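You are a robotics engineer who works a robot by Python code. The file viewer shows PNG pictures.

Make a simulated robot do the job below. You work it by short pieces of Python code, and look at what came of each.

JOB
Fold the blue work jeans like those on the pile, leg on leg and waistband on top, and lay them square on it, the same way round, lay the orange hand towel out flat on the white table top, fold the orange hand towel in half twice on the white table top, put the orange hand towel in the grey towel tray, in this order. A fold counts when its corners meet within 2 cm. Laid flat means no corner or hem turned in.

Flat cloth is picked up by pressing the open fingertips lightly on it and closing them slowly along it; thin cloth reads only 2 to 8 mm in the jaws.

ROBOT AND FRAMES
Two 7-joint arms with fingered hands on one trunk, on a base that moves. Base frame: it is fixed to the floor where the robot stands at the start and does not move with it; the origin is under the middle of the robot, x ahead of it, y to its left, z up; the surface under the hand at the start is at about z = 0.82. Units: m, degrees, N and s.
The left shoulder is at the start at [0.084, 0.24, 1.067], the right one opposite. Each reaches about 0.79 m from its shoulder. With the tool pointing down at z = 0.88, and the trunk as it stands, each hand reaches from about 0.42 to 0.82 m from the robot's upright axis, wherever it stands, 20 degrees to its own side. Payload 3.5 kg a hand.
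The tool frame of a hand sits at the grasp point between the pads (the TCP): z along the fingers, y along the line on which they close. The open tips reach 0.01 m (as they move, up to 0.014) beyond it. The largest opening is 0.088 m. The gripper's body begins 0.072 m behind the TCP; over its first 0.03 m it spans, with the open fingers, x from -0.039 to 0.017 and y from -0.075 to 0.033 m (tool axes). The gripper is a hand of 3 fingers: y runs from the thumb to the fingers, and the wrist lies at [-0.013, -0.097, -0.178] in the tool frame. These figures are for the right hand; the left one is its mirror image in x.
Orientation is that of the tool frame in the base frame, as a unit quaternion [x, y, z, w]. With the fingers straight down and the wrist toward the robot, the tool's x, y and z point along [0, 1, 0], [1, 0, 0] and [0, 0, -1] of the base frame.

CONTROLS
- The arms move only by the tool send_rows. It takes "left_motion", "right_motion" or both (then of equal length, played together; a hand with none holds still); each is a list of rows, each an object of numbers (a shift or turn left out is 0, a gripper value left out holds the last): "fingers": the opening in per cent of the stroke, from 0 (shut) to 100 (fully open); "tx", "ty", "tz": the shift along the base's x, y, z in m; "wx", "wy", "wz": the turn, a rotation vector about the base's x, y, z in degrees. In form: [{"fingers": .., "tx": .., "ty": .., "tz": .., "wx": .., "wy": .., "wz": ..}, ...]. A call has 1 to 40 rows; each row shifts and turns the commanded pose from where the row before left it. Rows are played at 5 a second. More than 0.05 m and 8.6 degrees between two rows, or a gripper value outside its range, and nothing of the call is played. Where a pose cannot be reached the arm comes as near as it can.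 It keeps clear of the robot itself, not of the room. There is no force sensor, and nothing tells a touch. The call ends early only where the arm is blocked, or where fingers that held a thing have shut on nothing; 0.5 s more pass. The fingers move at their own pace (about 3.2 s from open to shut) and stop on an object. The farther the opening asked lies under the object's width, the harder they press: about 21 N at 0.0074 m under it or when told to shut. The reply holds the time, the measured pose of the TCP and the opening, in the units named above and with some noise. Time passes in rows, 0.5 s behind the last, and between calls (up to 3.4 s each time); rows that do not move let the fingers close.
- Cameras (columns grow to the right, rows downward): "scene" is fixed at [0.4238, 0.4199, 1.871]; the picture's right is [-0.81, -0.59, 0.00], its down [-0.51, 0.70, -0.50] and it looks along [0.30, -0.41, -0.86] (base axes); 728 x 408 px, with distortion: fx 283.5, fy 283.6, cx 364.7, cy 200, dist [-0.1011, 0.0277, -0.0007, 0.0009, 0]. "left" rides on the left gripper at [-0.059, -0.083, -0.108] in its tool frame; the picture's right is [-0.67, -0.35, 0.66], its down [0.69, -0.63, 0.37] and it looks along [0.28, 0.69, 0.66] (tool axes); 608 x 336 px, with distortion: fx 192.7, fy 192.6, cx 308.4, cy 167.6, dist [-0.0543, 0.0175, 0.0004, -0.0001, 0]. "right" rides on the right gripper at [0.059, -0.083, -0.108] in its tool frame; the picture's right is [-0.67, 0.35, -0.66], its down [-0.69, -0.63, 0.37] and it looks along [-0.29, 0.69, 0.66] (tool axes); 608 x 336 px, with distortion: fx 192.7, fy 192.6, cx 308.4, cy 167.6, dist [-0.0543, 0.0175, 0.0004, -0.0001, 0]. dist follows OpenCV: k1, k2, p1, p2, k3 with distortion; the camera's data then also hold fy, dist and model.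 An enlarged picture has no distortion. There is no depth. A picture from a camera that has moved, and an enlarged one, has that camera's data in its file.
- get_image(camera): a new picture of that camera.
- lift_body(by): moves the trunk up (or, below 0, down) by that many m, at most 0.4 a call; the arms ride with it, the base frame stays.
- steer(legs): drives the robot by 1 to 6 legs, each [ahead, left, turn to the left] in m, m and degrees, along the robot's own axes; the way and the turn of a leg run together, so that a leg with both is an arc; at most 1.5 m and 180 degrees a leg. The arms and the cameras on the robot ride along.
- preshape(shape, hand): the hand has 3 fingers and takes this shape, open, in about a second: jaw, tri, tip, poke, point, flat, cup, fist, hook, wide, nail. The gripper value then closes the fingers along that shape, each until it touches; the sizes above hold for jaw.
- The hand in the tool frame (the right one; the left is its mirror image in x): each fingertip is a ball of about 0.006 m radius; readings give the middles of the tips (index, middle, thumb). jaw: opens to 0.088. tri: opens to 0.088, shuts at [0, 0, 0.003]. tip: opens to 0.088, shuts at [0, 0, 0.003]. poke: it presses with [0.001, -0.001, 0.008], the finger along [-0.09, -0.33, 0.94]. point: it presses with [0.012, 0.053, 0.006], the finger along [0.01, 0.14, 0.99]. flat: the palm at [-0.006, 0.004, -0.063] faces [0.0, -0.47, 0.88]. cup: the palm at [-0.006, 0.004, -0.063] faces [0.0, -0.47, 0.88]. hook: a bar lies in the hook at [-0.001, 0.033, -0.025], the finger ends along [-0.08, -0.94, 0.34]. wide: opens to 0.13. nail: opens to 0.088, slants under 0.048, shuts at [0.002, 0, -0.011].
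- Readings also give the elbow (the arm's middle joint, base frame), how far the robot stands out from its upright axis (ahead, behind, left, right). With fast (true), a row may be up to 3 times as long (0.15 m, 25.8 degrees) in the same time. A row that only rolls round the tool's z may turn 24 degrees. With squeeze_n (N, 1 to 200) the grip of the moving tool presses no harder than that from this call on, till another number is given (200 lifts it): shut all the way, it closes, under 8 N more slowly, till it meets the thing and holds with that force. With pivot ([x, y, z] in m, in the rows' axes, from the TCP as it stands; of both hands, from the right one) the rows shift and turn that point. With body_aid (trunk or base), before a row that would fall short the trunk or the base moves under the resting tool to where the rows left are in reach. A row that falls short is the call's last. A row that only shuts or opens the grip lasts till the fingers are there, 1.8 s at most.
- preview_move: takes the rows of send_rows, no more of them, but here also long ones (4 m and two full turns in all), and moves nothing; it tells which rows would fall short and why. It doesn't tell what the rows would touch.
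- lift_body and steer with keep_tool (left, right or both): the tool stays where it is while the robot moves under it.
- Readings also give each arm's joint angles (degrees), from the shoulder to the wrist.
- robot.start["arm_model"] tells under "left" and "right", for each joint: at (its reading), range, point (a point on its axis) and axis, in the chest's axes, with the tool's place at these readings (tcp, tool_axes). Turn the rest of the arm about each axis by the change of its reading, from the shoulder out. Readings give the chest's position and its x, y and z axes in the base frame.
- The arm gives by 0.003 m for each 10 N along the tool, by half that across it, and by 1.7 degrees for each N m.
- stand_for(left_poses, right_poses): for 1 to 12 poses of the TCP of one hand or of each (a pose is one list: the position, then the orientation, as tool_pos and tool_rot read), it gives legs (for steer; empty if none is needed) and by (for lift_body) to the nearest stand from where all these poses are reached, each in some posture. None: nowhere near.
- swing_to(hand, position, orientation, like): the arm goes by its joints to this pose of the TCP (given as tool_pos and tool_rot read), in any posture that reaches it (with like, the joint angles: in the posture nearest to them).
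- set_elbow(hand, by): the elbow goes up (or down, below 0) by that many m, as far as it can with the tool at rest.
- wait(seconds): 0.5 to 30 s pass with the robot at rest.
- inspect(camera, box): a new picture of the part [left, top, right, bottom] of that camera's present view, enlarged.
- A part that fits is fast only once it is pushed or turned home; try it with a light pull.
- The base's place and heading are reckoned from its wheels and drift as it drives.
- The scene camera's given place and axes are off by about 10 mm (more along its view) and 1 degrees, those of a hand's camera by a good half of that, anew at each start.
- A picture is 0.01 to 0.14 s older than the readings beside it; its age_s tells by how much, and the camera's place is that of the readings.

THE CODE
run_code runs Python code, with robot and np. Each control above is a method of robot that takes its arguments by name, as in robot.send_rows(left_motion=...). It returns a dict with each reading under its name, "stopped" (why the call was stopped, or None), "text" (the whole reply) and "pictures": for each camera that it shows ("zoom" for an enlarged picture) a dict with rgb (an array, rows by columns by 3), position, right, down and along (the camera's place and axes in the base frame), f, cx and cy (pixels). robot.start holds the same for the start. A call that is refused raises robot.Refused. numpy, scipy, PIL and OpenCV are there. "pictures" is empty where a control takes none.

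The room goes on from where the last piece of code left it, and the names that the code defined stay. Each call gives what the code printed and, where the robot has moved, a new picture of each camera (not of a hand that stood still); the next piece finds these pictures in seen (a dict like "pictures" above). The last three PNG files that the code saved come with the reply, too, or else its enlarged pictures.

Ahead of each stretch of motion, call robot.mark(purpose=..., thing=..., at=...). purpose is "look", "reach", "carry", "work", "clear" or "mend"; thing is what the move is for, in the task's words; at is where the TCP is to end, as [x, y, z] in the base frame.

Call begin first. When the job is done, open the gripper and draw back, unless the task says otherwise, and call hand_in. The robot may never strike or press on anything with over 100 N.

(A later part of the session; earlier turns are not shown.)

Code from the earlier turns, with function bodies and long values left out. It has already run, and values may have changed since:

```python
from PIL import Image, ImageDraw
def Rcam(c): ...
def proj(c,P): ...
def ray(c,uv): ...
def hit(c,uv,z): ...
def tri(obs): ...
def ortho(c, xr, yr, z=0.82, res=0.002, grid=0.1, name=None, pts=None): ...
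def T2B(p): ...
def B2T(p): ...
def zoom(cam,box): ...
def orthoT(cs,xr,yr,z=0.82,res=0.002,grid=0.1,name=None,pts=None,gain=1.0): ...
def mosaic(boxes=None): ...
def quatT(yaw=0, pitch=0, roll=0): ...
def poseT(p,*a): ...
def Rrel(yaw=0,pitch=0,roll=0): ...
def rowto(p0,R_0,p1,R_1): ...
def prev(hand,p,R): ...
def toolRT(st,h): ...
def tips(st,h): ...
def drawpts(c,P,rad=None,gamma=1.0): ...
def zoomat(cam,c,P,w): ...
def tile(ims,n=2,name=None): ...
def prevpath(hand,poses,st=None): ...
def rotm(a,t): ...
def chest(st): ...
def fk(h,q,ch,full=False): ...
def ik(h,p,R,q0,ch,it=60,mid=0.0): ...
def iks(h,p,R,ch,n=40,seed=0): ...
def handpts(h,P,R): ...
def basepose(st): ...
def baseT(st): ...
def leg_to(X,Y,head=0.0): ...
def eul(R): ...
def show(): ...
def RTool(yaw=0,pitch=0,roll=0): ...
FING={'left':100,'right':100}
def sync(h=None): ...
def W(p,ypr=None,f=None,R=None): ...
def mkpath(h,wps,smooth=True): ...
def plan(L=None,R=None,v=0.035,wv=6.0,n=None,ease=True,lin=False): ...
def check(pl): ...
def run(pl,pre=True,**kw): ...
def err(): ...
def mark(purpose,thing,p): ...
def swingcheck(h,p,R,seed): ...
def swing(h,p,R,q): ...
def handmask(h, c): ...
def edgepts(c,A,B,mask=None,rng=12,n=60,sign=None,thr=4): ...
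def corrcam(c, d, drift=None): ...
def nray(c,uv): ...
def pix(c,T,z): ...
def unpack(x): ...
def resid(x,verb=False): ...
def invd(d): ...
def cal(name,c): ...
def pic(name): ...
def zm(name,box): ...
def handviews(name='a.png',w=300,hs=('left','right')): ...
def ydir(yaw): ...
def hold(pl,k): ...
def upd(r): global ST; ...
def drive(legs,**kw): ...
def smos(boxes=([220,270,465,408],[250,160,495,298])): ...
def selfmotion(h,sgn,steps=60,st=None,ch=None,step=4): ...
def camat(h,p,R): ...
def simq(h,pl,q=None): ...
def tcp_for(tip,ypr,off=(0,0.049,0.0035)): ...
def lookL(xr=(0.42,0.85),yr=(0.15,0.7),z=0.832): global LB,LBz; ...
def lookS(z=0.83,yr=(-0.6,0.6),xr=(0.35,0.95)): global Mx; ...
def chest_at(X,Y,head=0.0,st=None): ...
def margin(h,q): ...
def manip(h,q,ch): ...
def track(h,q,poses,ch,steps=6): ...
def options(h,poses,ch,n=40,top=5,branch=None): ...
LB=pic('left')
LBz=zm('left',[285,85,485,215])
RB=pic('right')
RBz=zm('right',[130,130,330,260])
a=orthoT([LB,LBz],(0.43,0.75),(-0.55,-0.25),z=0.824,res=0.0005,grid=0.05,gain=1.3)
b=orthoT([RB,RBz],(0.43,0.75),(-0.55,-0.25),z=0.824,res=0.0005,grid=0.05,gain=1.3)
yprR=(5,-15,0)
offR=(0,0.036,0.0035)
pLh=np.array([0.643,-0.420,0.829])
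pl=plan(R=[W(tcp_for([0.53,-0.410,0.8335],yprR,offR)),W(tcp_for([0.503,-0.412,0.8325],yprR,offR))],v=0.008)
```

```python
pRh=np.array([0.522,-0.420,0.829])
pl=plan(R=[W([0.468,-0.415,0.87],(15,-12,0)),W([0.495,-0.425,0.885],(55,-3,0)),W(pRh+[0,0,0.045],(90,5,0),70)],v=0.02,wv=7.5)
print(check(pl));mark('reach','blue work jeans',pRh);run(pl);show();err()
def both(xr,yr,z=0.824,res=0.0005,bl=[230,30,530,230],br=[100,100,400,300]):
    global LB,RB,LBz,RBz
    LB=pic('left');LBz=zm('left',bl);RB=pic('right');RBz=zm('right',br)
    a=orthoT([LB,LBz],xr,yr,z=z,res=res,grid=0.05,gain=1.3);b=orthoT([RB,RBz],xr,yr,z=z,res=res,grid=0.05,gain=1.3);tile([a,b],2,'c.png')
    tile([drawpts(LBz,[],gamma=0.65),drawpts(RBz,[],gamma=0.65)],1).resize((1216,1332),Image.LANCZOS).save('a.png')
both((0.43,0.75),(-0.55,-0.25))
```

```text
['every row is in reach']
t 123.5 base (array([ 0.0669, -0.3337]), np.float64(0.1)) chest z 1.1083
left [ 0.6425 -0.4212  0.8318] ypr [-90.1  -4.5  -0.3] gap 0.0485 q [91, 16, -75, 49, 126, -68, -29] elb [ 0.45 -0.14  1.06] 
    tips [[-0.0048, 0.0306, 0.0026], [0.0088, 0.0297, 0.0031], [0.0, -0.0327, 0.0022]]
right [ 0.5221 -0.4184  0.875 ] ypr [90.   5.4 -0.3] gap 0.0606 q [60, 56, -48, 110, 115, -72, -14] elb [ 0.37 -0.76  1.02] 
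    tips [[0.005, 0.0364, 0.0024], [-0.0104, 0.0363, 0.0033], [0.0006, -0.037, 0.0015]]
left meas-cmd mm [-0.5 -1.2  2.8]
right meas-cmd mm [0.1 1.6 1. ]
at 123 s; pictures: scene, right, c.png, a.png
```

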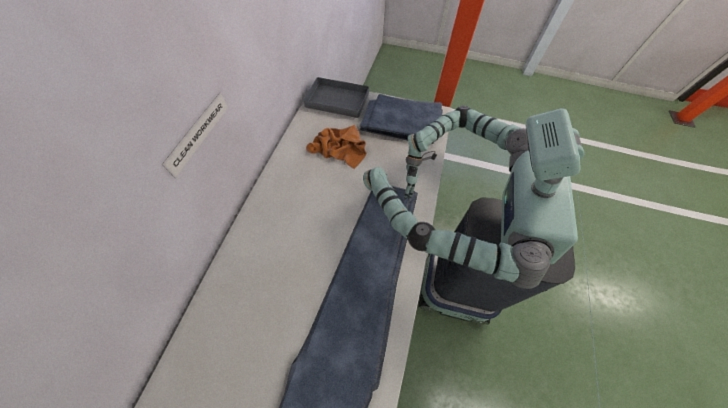

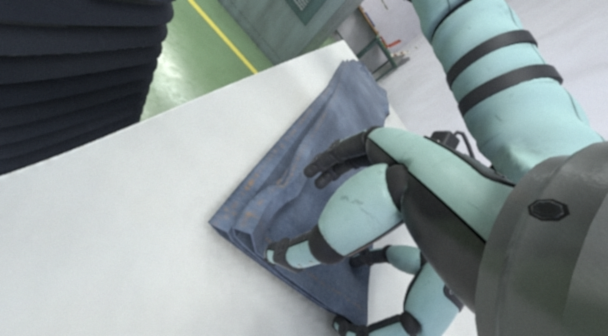

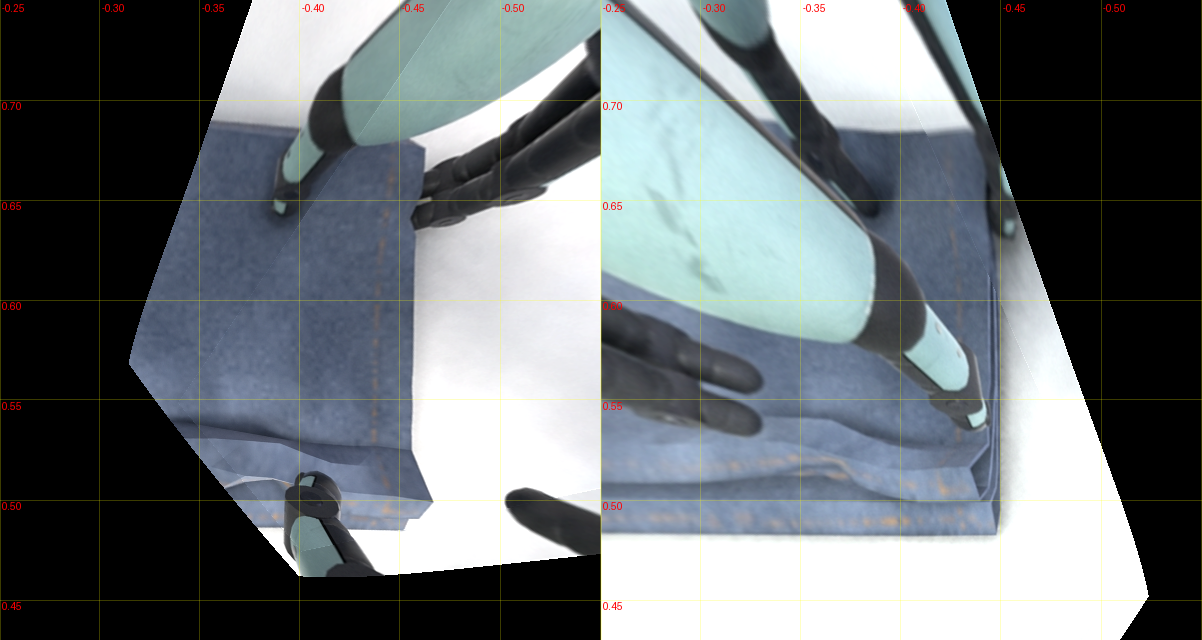

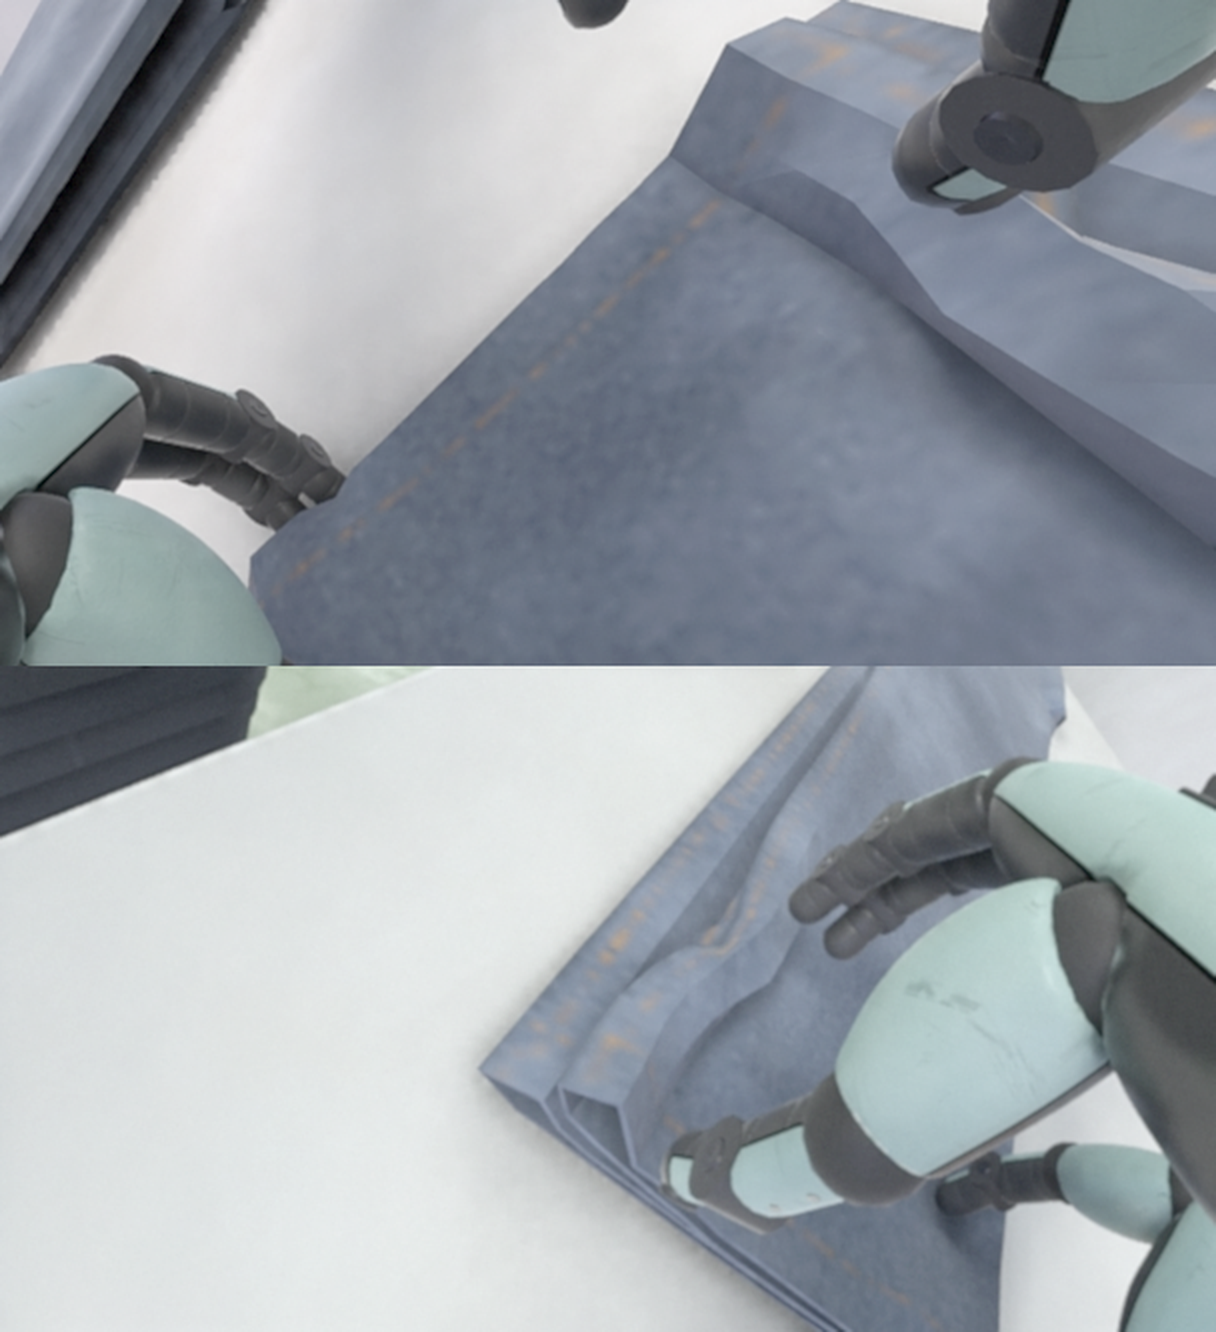

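```python
pRh=np.array([0.532,-0.424,0.829])
mark('reach','blue work jeans',pRh)
pl=plan(R=[W(pRh+[0,0,0.015],None,66),W(pRh,None,66)],n=6);run(pl);show();err()
both((0.43,0.75),(-0.55,-0.25),br=[180,130,420,336])
```

```text
t 125.0 base (array([ 0.0669, -0.3337]), np.float64(0.1)) chest z 1.1085
left [ 0.6422 -0.421   0.8318] ypr [-90.   -4.5  -0.3] gap 0.0485 q [91, 16, -75, 48, 126, -68, -29] elb [ 0.45 -0.14  1.06] 
    tips [[-0.0048, 0.0306, 0.0026], [0.0088, 0.0297, 0.0031], [0.0, -0.0327, 0.0022]]
right [ 0.5314 -0.4221  0.8327] ypr [89.8  5.2 -0.4] gap 0.0568 q [57, 53, -49, 105, 112, -70, -20] elb [ 0.36 -0.76  0.99] 
    tips [[0.0049, 0.0351, 0.0038], [-0.0095, 0.0353, 0.0026], [0.0, -0.0349, 0.0024]]
left meas-cmd mm [-0.8 -1.   2.8]
right meas-cmd mm [-0.6  1.9  3.7]
at 125 s; pictures: scene, right, c.png, a.png
```

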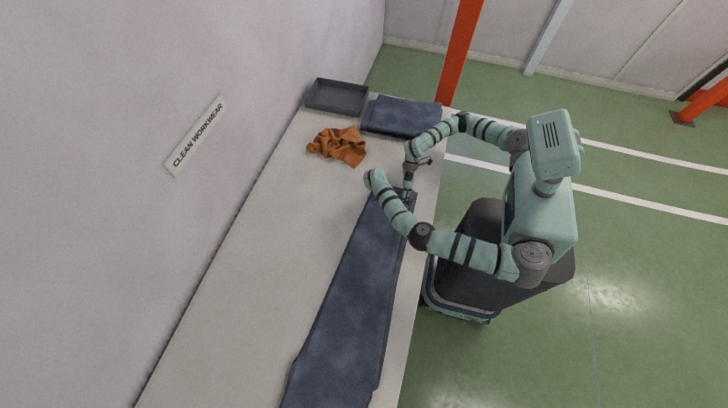

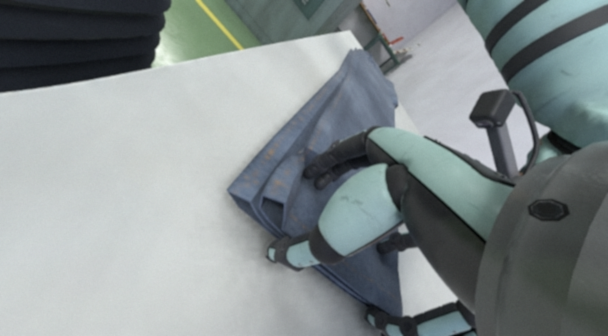

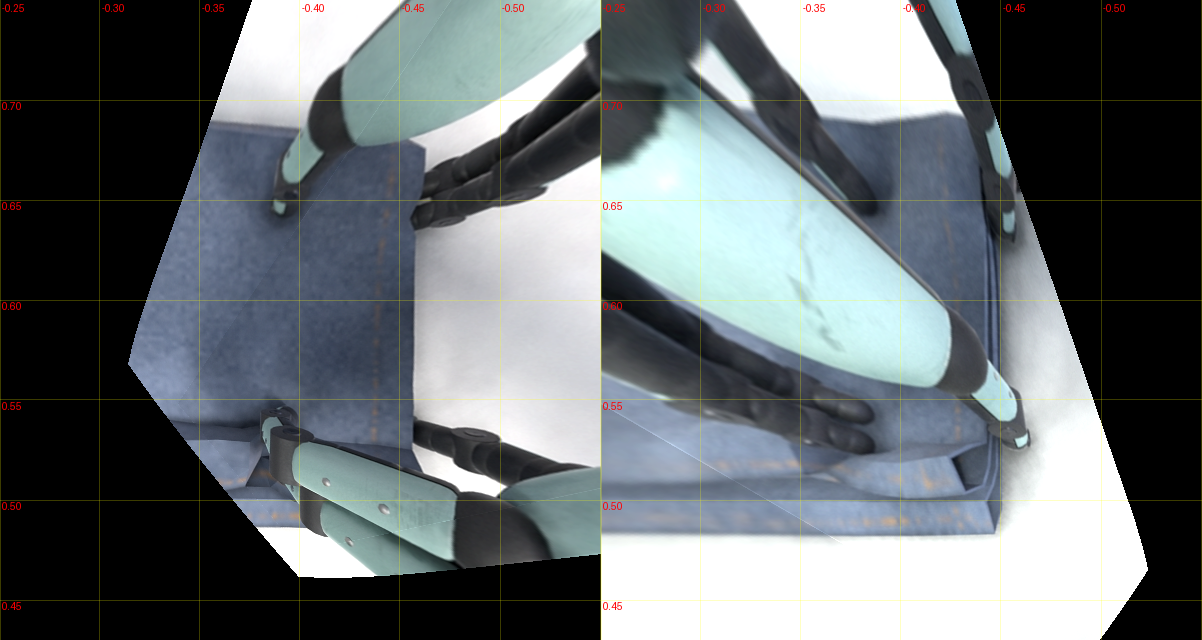

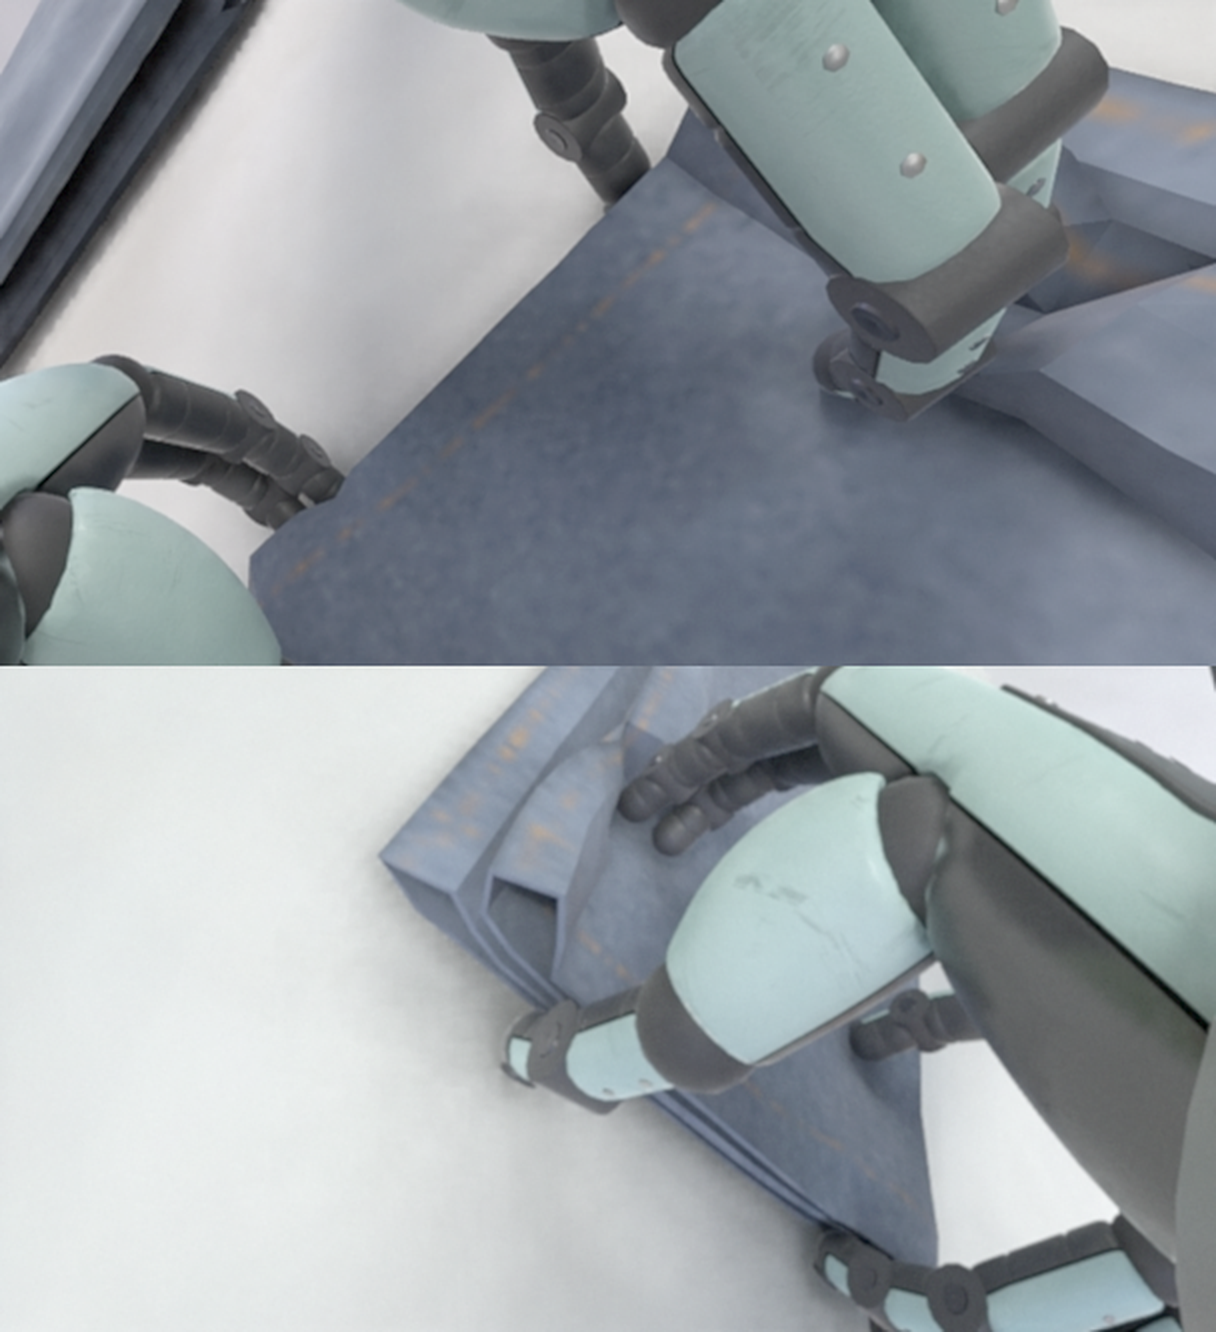

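```python
FING['left']=55
pl=plan(L=[W([0.643,-0.411,0.829],(-90,-8,0),34)],R=[W([0.532,-0.410,0.8295],(90,8,0),34)],n=8,ease=False)
run(hold(pl,1),squeeze_n=14);show();err()
both((0.43,0.75),(-0.55,-0.25),bl=[220,60,500,260],br=[180,130,420,336])
```

```text
t 127.3 base (array([ 0.0669, -0.3337]), np.float64(0.1)) chest z 1.1084
left [ 0.6425 -0.4106  0.8313] ypr [-90.1  -7.8  -0.2] gap 0.0268 q [92, 16, -77, 49, 126, -70, -27] elb [ 0.45 -0.14  1.07] 
    tips [[-0.0045, 0.0164, 0.0024], [0.0095, 0.019, 0.0022], [-0.0012, -0.0157, 0.002]]
right [ 0.5317 -0.4093  0.8337] ypr [89.8  7.7 -0.1] gap 0.0306 q [56, 51, -48, 104, 112, -69, -21] elb [ 0.36 -0.75  0.99] 
    tips [[0.005, 0.0198, 0.0028], [-0.0095, 0.0195, 0.003], [-0.0003, -0.023, 0.0022]]
left meas-cmd mm [-0.5  0.4  2.3]
right meas-cmd mm [-0.3  0.7  4.2]
at 127 s; pictures: scene, right, left, c.png, a.png
```

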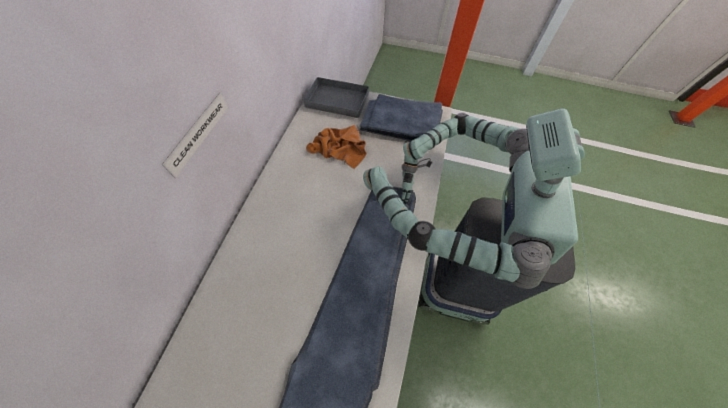

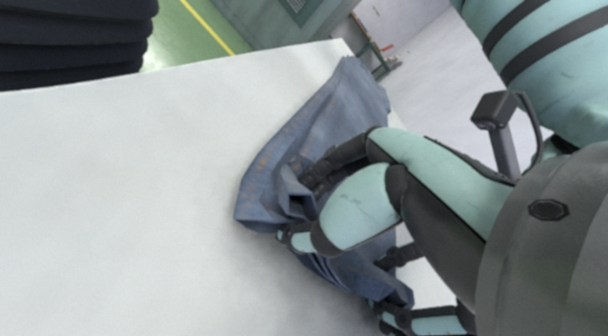

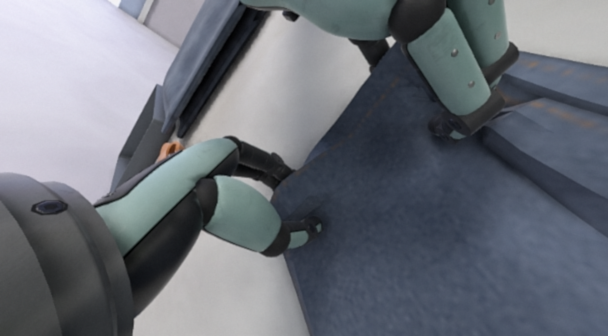

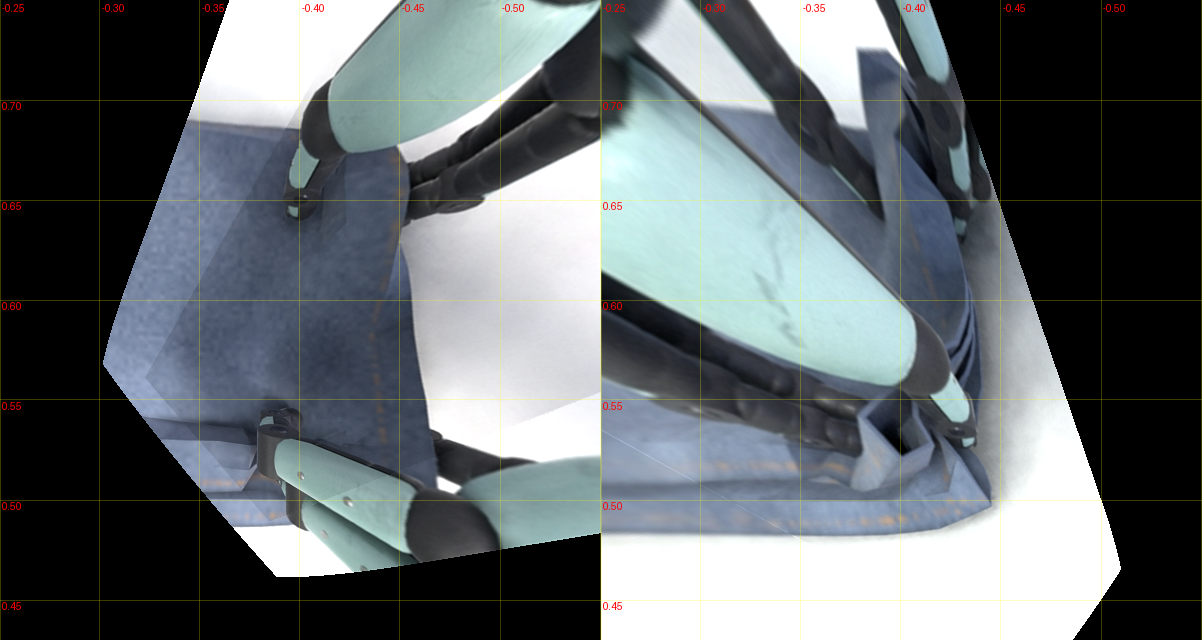

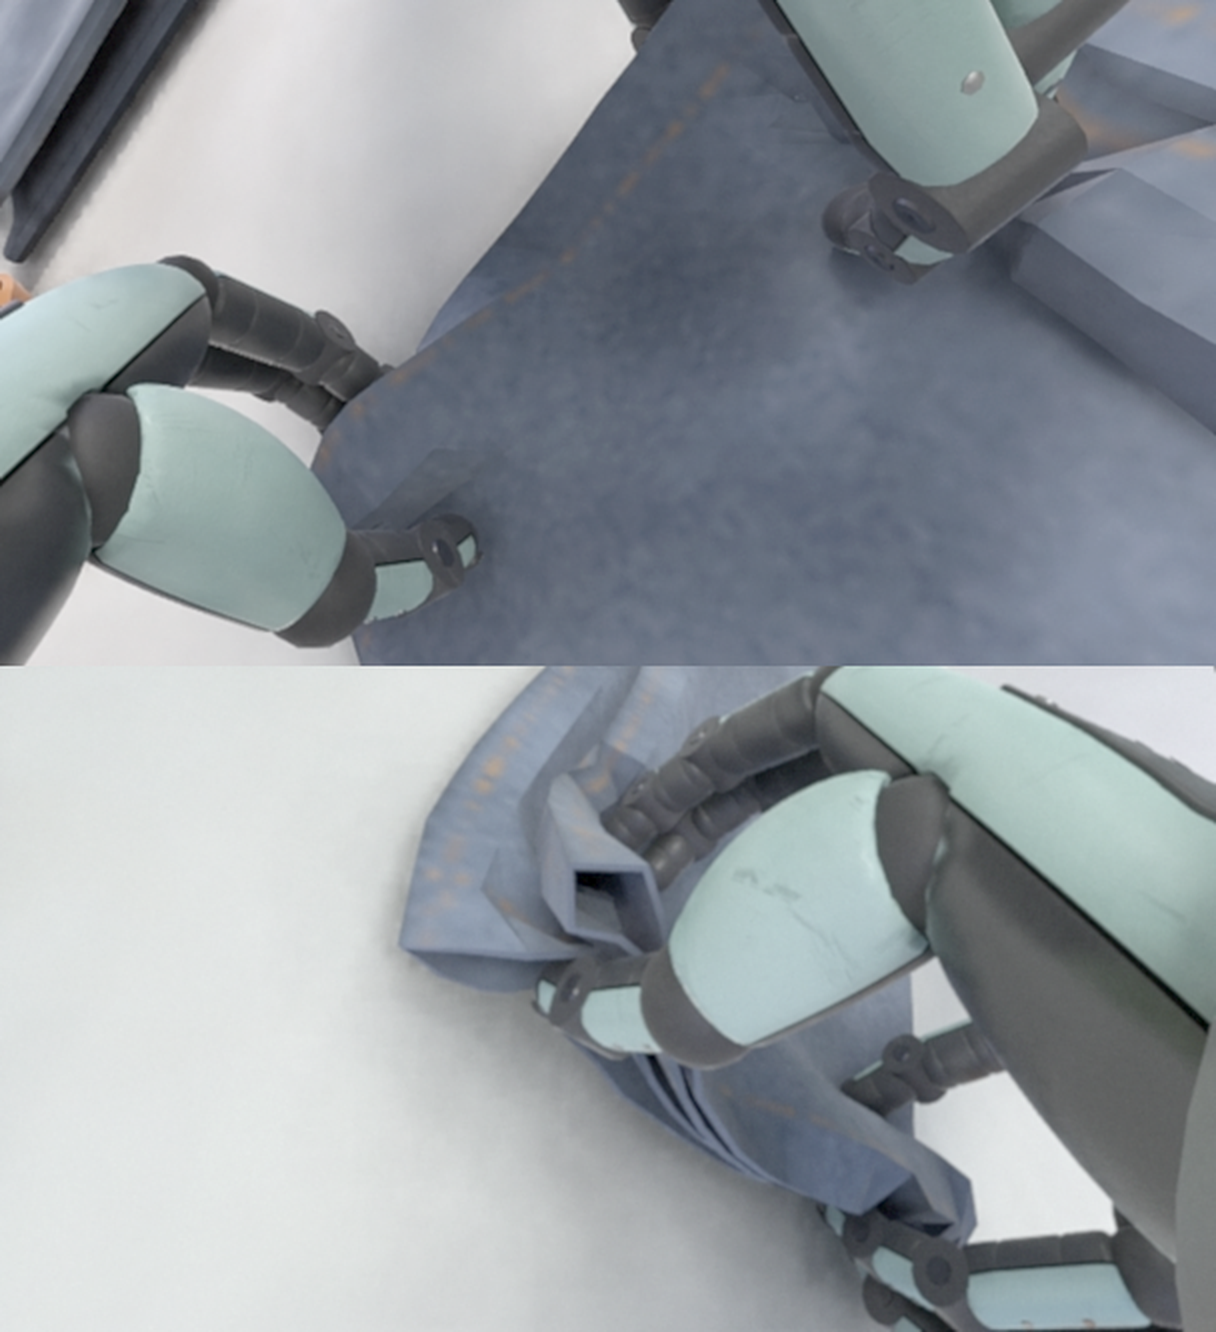

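```python
pl=plan(L=[W([0.643,-0.403,0.829],(-90,-8,0),0)],R=[W([0.532,-0.402,0.8305],(90,8,0),0)],n=8,ease=False)
run(hold(pl,2),squeeze_n=14);show();err()
both((0.43,0.75),(-0.55,-0.25),bl=[220,60,500,260],br=[180,130,420,336])
```

```text
t 131.0 base (array([ 0.0669, -0.3337]), np.float64(0.1)) chest z 1.1078
left [ 0.6421 -0.4036  0.8314] ypr [-90.1  -8.   -0.2] gap 0.012 q [93, 18, -79, 51, 127, -69, -27] elb [ 0.46 -0.13  1.07] 
    tips [[-0.0048, 0.0091, 0.0022], [0.0098, 0.0122, 0.0035], [-0.0007, -0.008, 0.0012]]
right [ 0.5323 -0.4018  0.8331] ypr [89.8  8.  -0.1] gap 0.0087 q [56, 50, -48, 104, 112, -68, -21] elb [ 0.36 -0.75  0.98] 
    tips [[0.0062, 0.0088, 0.0035], [-0.0092, 0.0096, 0.0018], [0.0, -0.0091, 0.0018]]
left meas-cmd mm [-0.9 -0.6  2.4]
right meas-cmd mm [0.3 0.2 2.6]
at 131 s; pictures: scene, right, left, c.png, a.png
```

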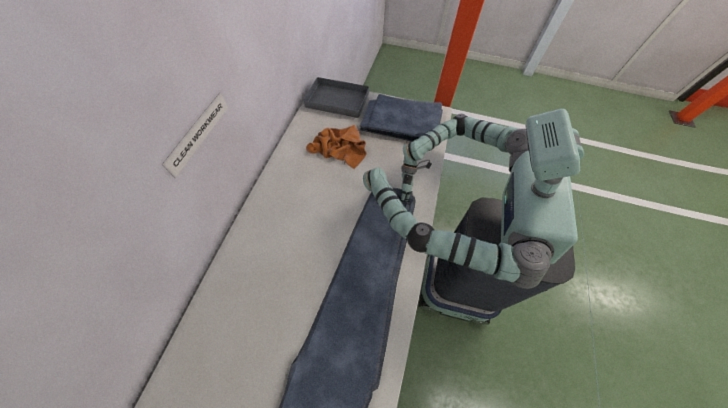

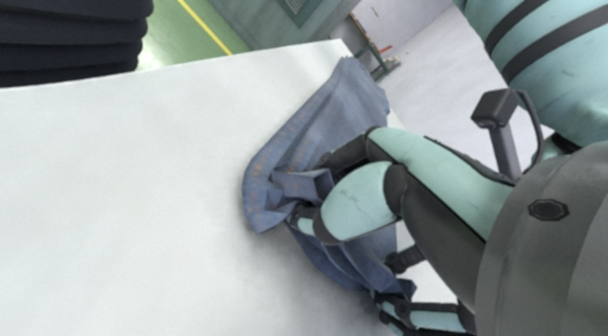

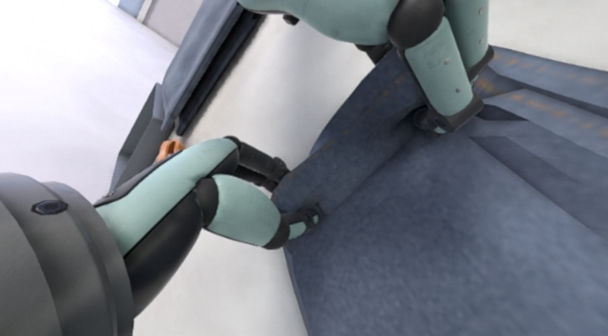

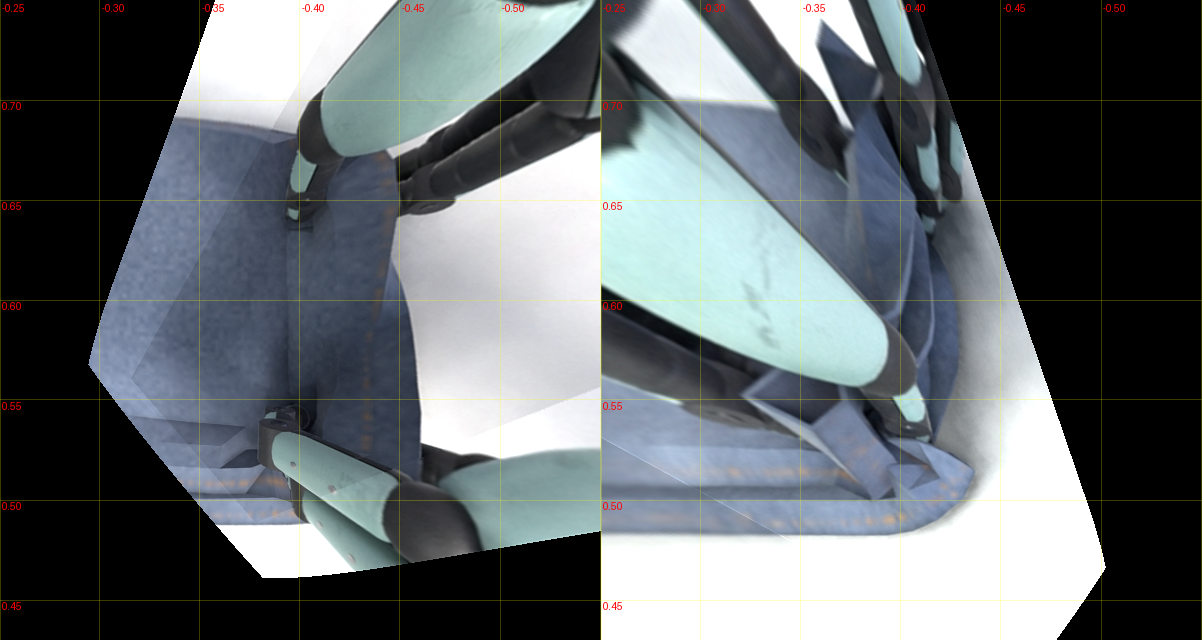

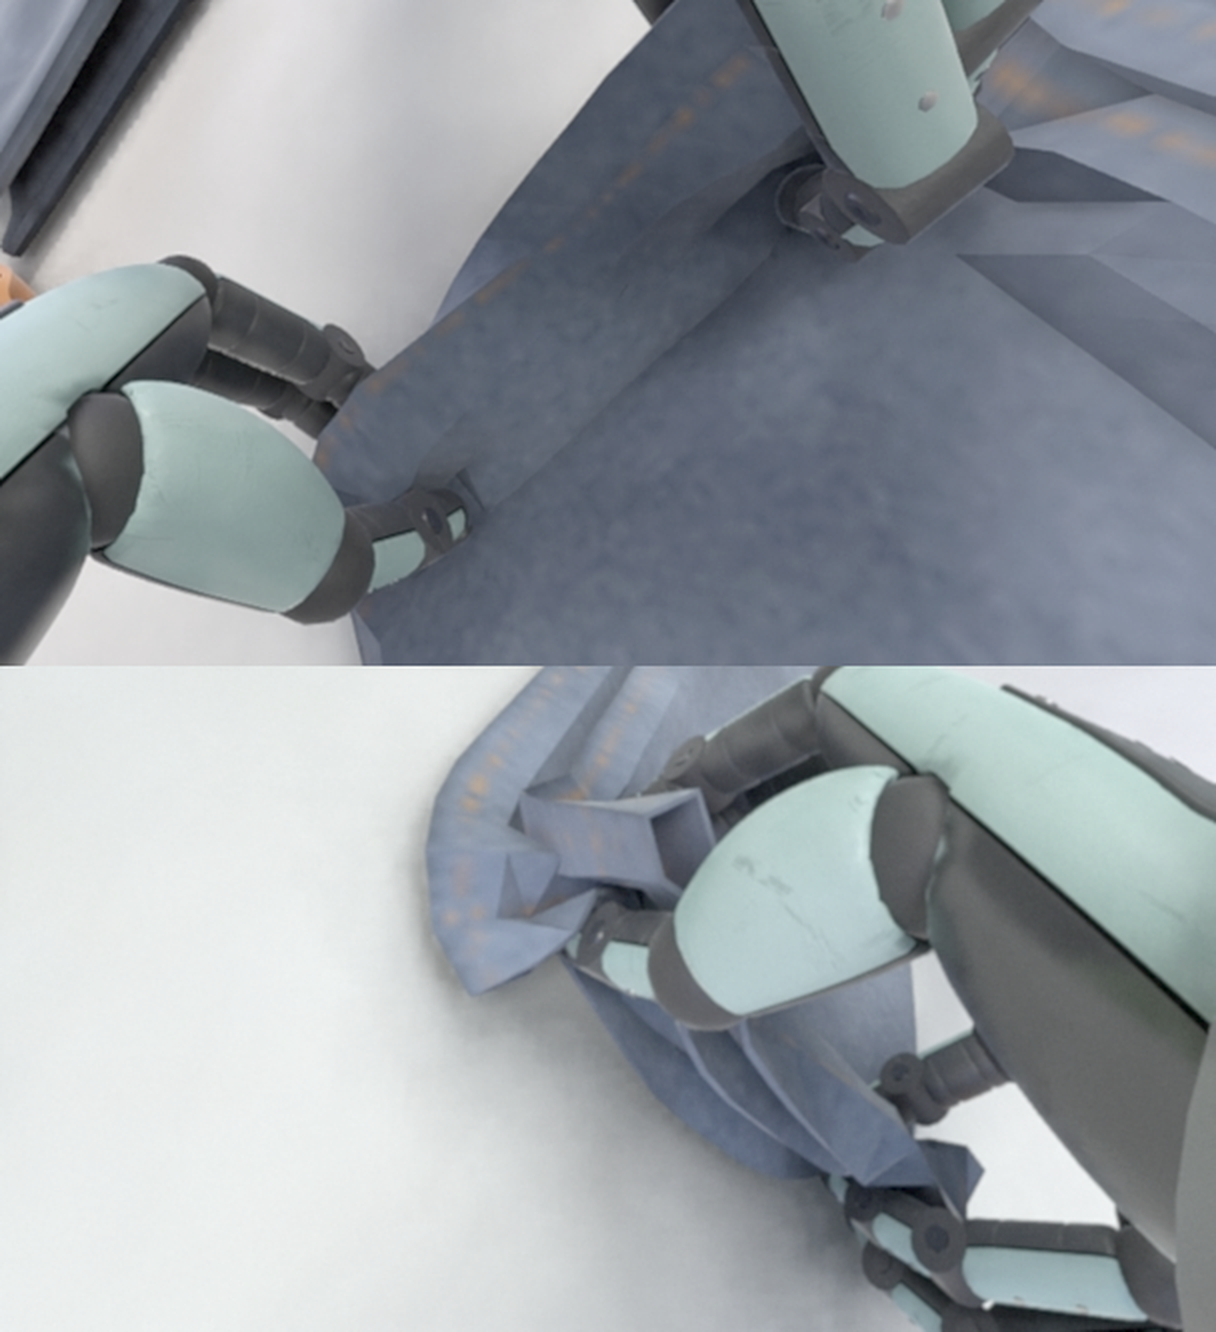

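```python
mark('work','blue work jeans',[0.532,-0.365,0.915])
pl=plan(L=[W([0.643,-0.397,0.86],(-90,-5,0)),W([0.643,-0.365,0.915],(-90,0,0))],R=[W([0.532,-0.396,0.861],(90,5,0)),W([0.532,-0.364,0.916],(90,0,0))],v=0.018)
run(pl);show();err()
both((0.43,0.75),(-0.55,-0.25),bl=[200,60,560,300],br=[100,100,440,336])
c=zm('scene',[350,160,450,250]);drawpts(c,[],gamma=0.6).save('c.png')
```

```text
t 133.9 base (array([ 0.0669, -0.3337]), np.float64(0.1)) chest z 1.1081
left [ 0.6434 -0.364   0.915 ] ypr [-90.2   0.2   0.2] gap 0.0074 q [94, 33, -73, 67, 132, -69, -25] elb [ 0.46 -0.05  1.11] 
    tips [[-0.0056, 0.008, 0.0031], [0.009, 0.0089, 0.0027], [-0.0016, -0.0084, 0.0028]]
right [ 0.5317 -0.3625  0.9163] ypr [90.1 -0.  -0.1] gap 0.007 q [75, 48, -54, 106, 115, -78, 0] elb [ 0.41 -0.71  1.05] 
    tips [[0.0042, 0.0086, 0.0036], [-0.0089, 0.0085, 0.0014], [-0.0012, -0.0079, 0.002]]
left meas-cmd mm [0.4 1.  0. ]
right meas-cmd mm [-0.3  1.5  0.3]
at 134 s; pictures: scene, right, left, a.png, c.png
```

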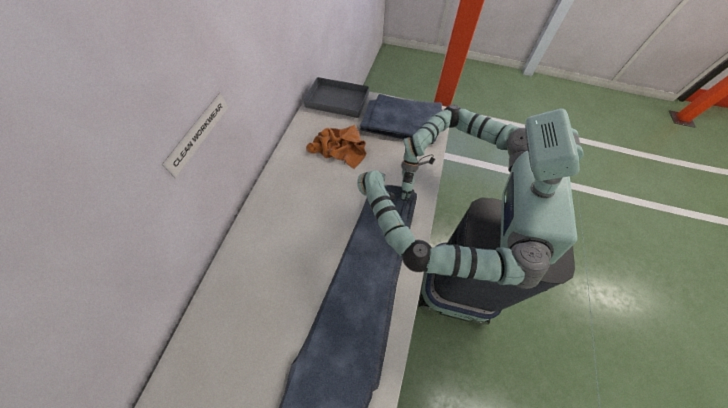

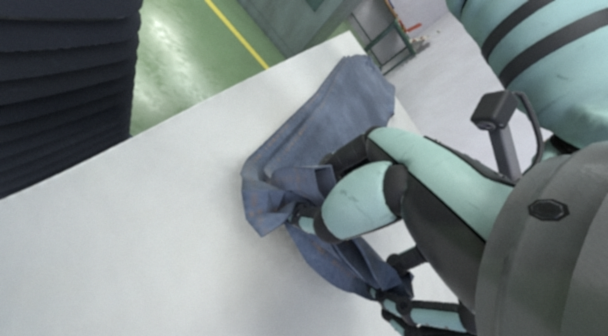

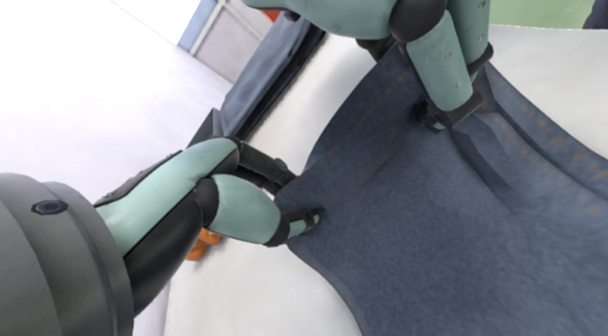

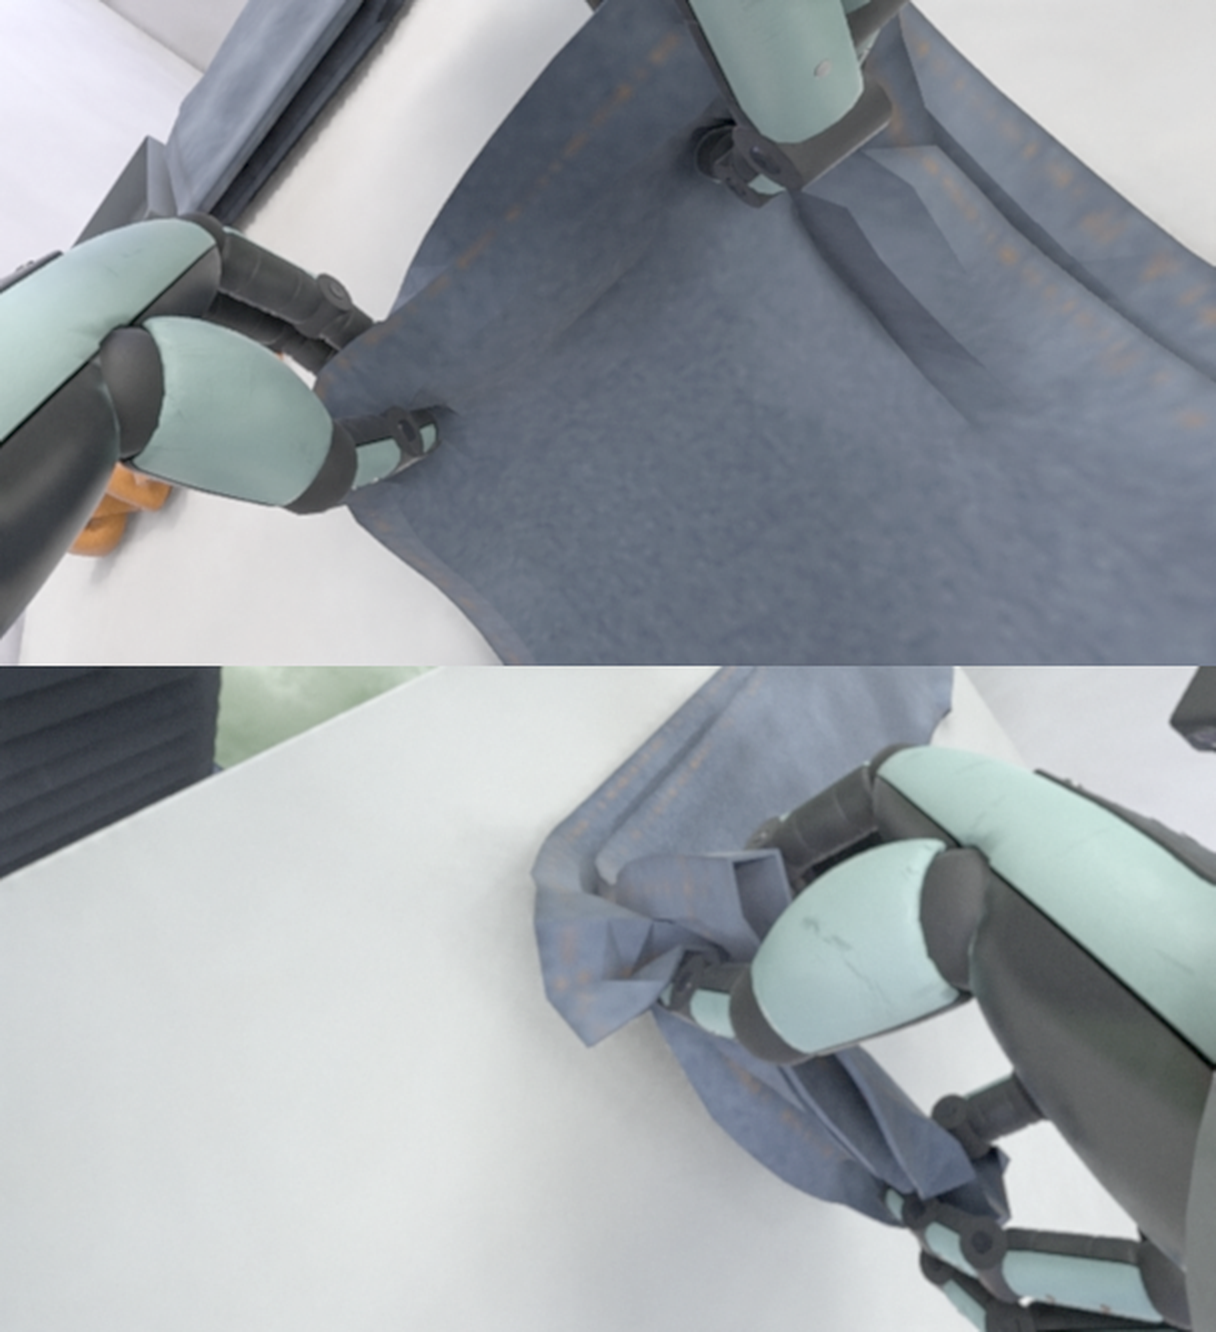

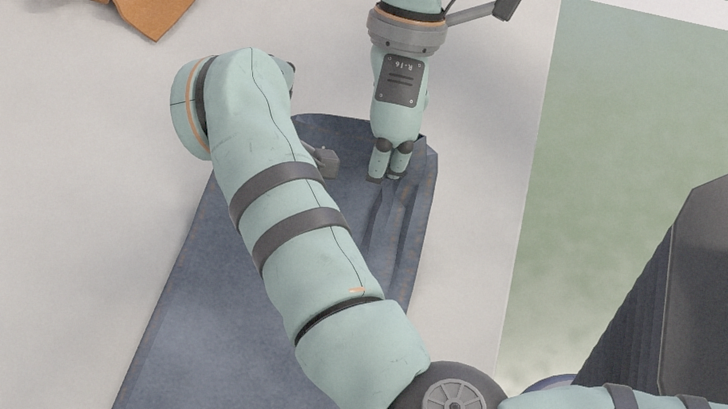

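```python
mark('work','blue work jeans',[0.532,0.04,1.0])
pl=plan(L=[W([0.643,-0.335,0.965]),W([0.643,-0.30,1.005])],R=[W([0.532,-0.334,0.965]),W([0.532,-0.299,1.005])],v=0.025)
run(pl);drive([[0,0.33,0]]);show();err()
lookS()
```

```text
t 138.3 base (array([0.0723, 0.0056]), np.float64(0.1)) chest z 1.1081
left [0.6439 0.039  1.005 ] ypr [-89.9   0.2   0.2] gap 0.0074 q [99, 44, -68, 73, 141, -81, -21] elb [0.44 0.34 1.15] 
    tips [[-0.0056, 0.008, 0.0031], [0.009, 0.0089, 0.0027], [-0.0016, -0.0084, 0.0028]]
right [0.5325 0.0401 1.006 ] ypr [90.3  0.1 -0.1] gap 0.007 q [91, 41, -55, 99, 122, -82, 10] elb [ 0.45 -0.32  1.11] 
    tips [[0.0042, 0.0086, 0.0036], [-0.0089, 0.0085, 0.0014], [-0.0012, -0.0079, 0.002]]
left meas-cmd mm [-4.5 -0.3 -0. ]
right meas-cmd mm [-4.9 -0.2  1. ]
at 139 s; pictures: scene, right, left, b.png
```

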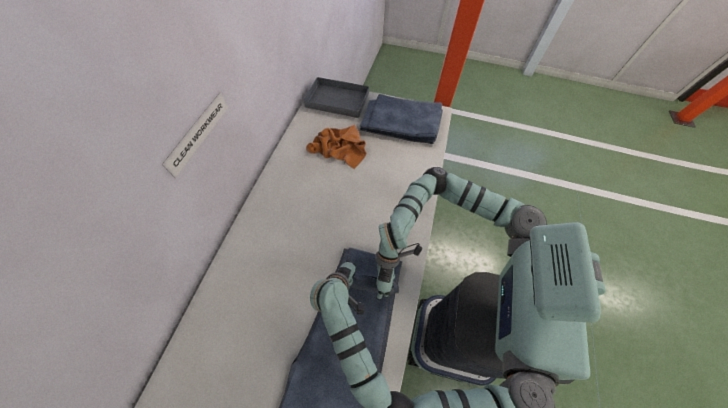

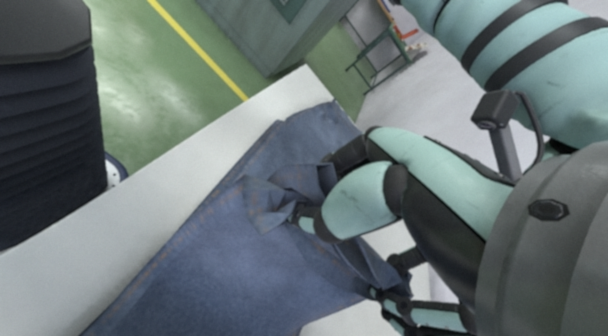

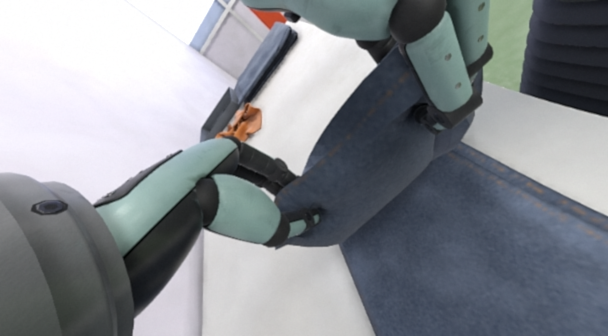

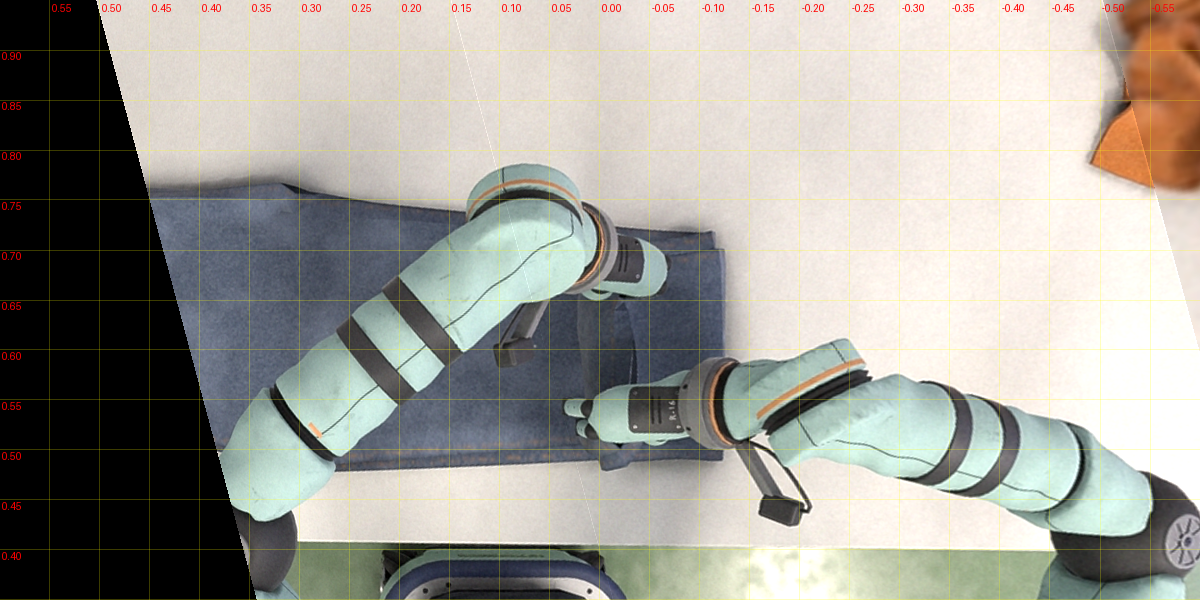

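```python
sync();mark('work','blue work jeans',[0.532,0.117,0.853])
pl=plan(L=[W([0.643,0.085,0.94],(-90,5,0)),W([0.643,0.112,0.885],(-90,10,0)),W([0.643,0.117,0.855],(-90,12,0))],R=[W([0.532,0.086,0.94],(90,-5,0)),W([0.532,0.113,0.885],(90,-10,0)),W([0.532,0.118,0.855],(90,-12,0))],v=0.022)
print(check(pl));run(pl);show();err()
both((0.43,0.8),(-0.2,0.3),z=0.83,res=0.0008,bl=[200,60,560,300],br=[100,100,440,336]);lookS()
```

```text
['every row is in reach']
t 141.1 base (array([0.0723, 0.0053]), np.float64(0.1)) chest z 1.1078
left [0.6424 0.1199 0.8559] ypr [-89.9  12.   -0. ] gap 0.0072 q [72, 50, -60, 74, 141, -70, -48] elb [0.41 0.4  1.04] 
    tips [[-0.0056, 0.008, 0.0031], [0.009, 0.0089, 0.0027], [-0.002, -0.0075, 0.0021]]
right [0.5316 0.1205 0.8556] ypr [ 89.7 -12.   -0.1] gap 0.007 q [88, 19, -69, 82, 104, -79, 10] elb [ 0.45 -0.21  1.05] 
    tips [[0.0038, 0.0084, 0.0027], [-0.0083, 0.0079, 0.0014], [-0.0012, -0.0079, 0.002]]
left meas-cmd mm [-0.6  2.9  0.9]
right meas-cmd mm [-0.4  2.5  0.6]
at 141 s; pictures: scene, right, left, c.png, a.png, b.png
```

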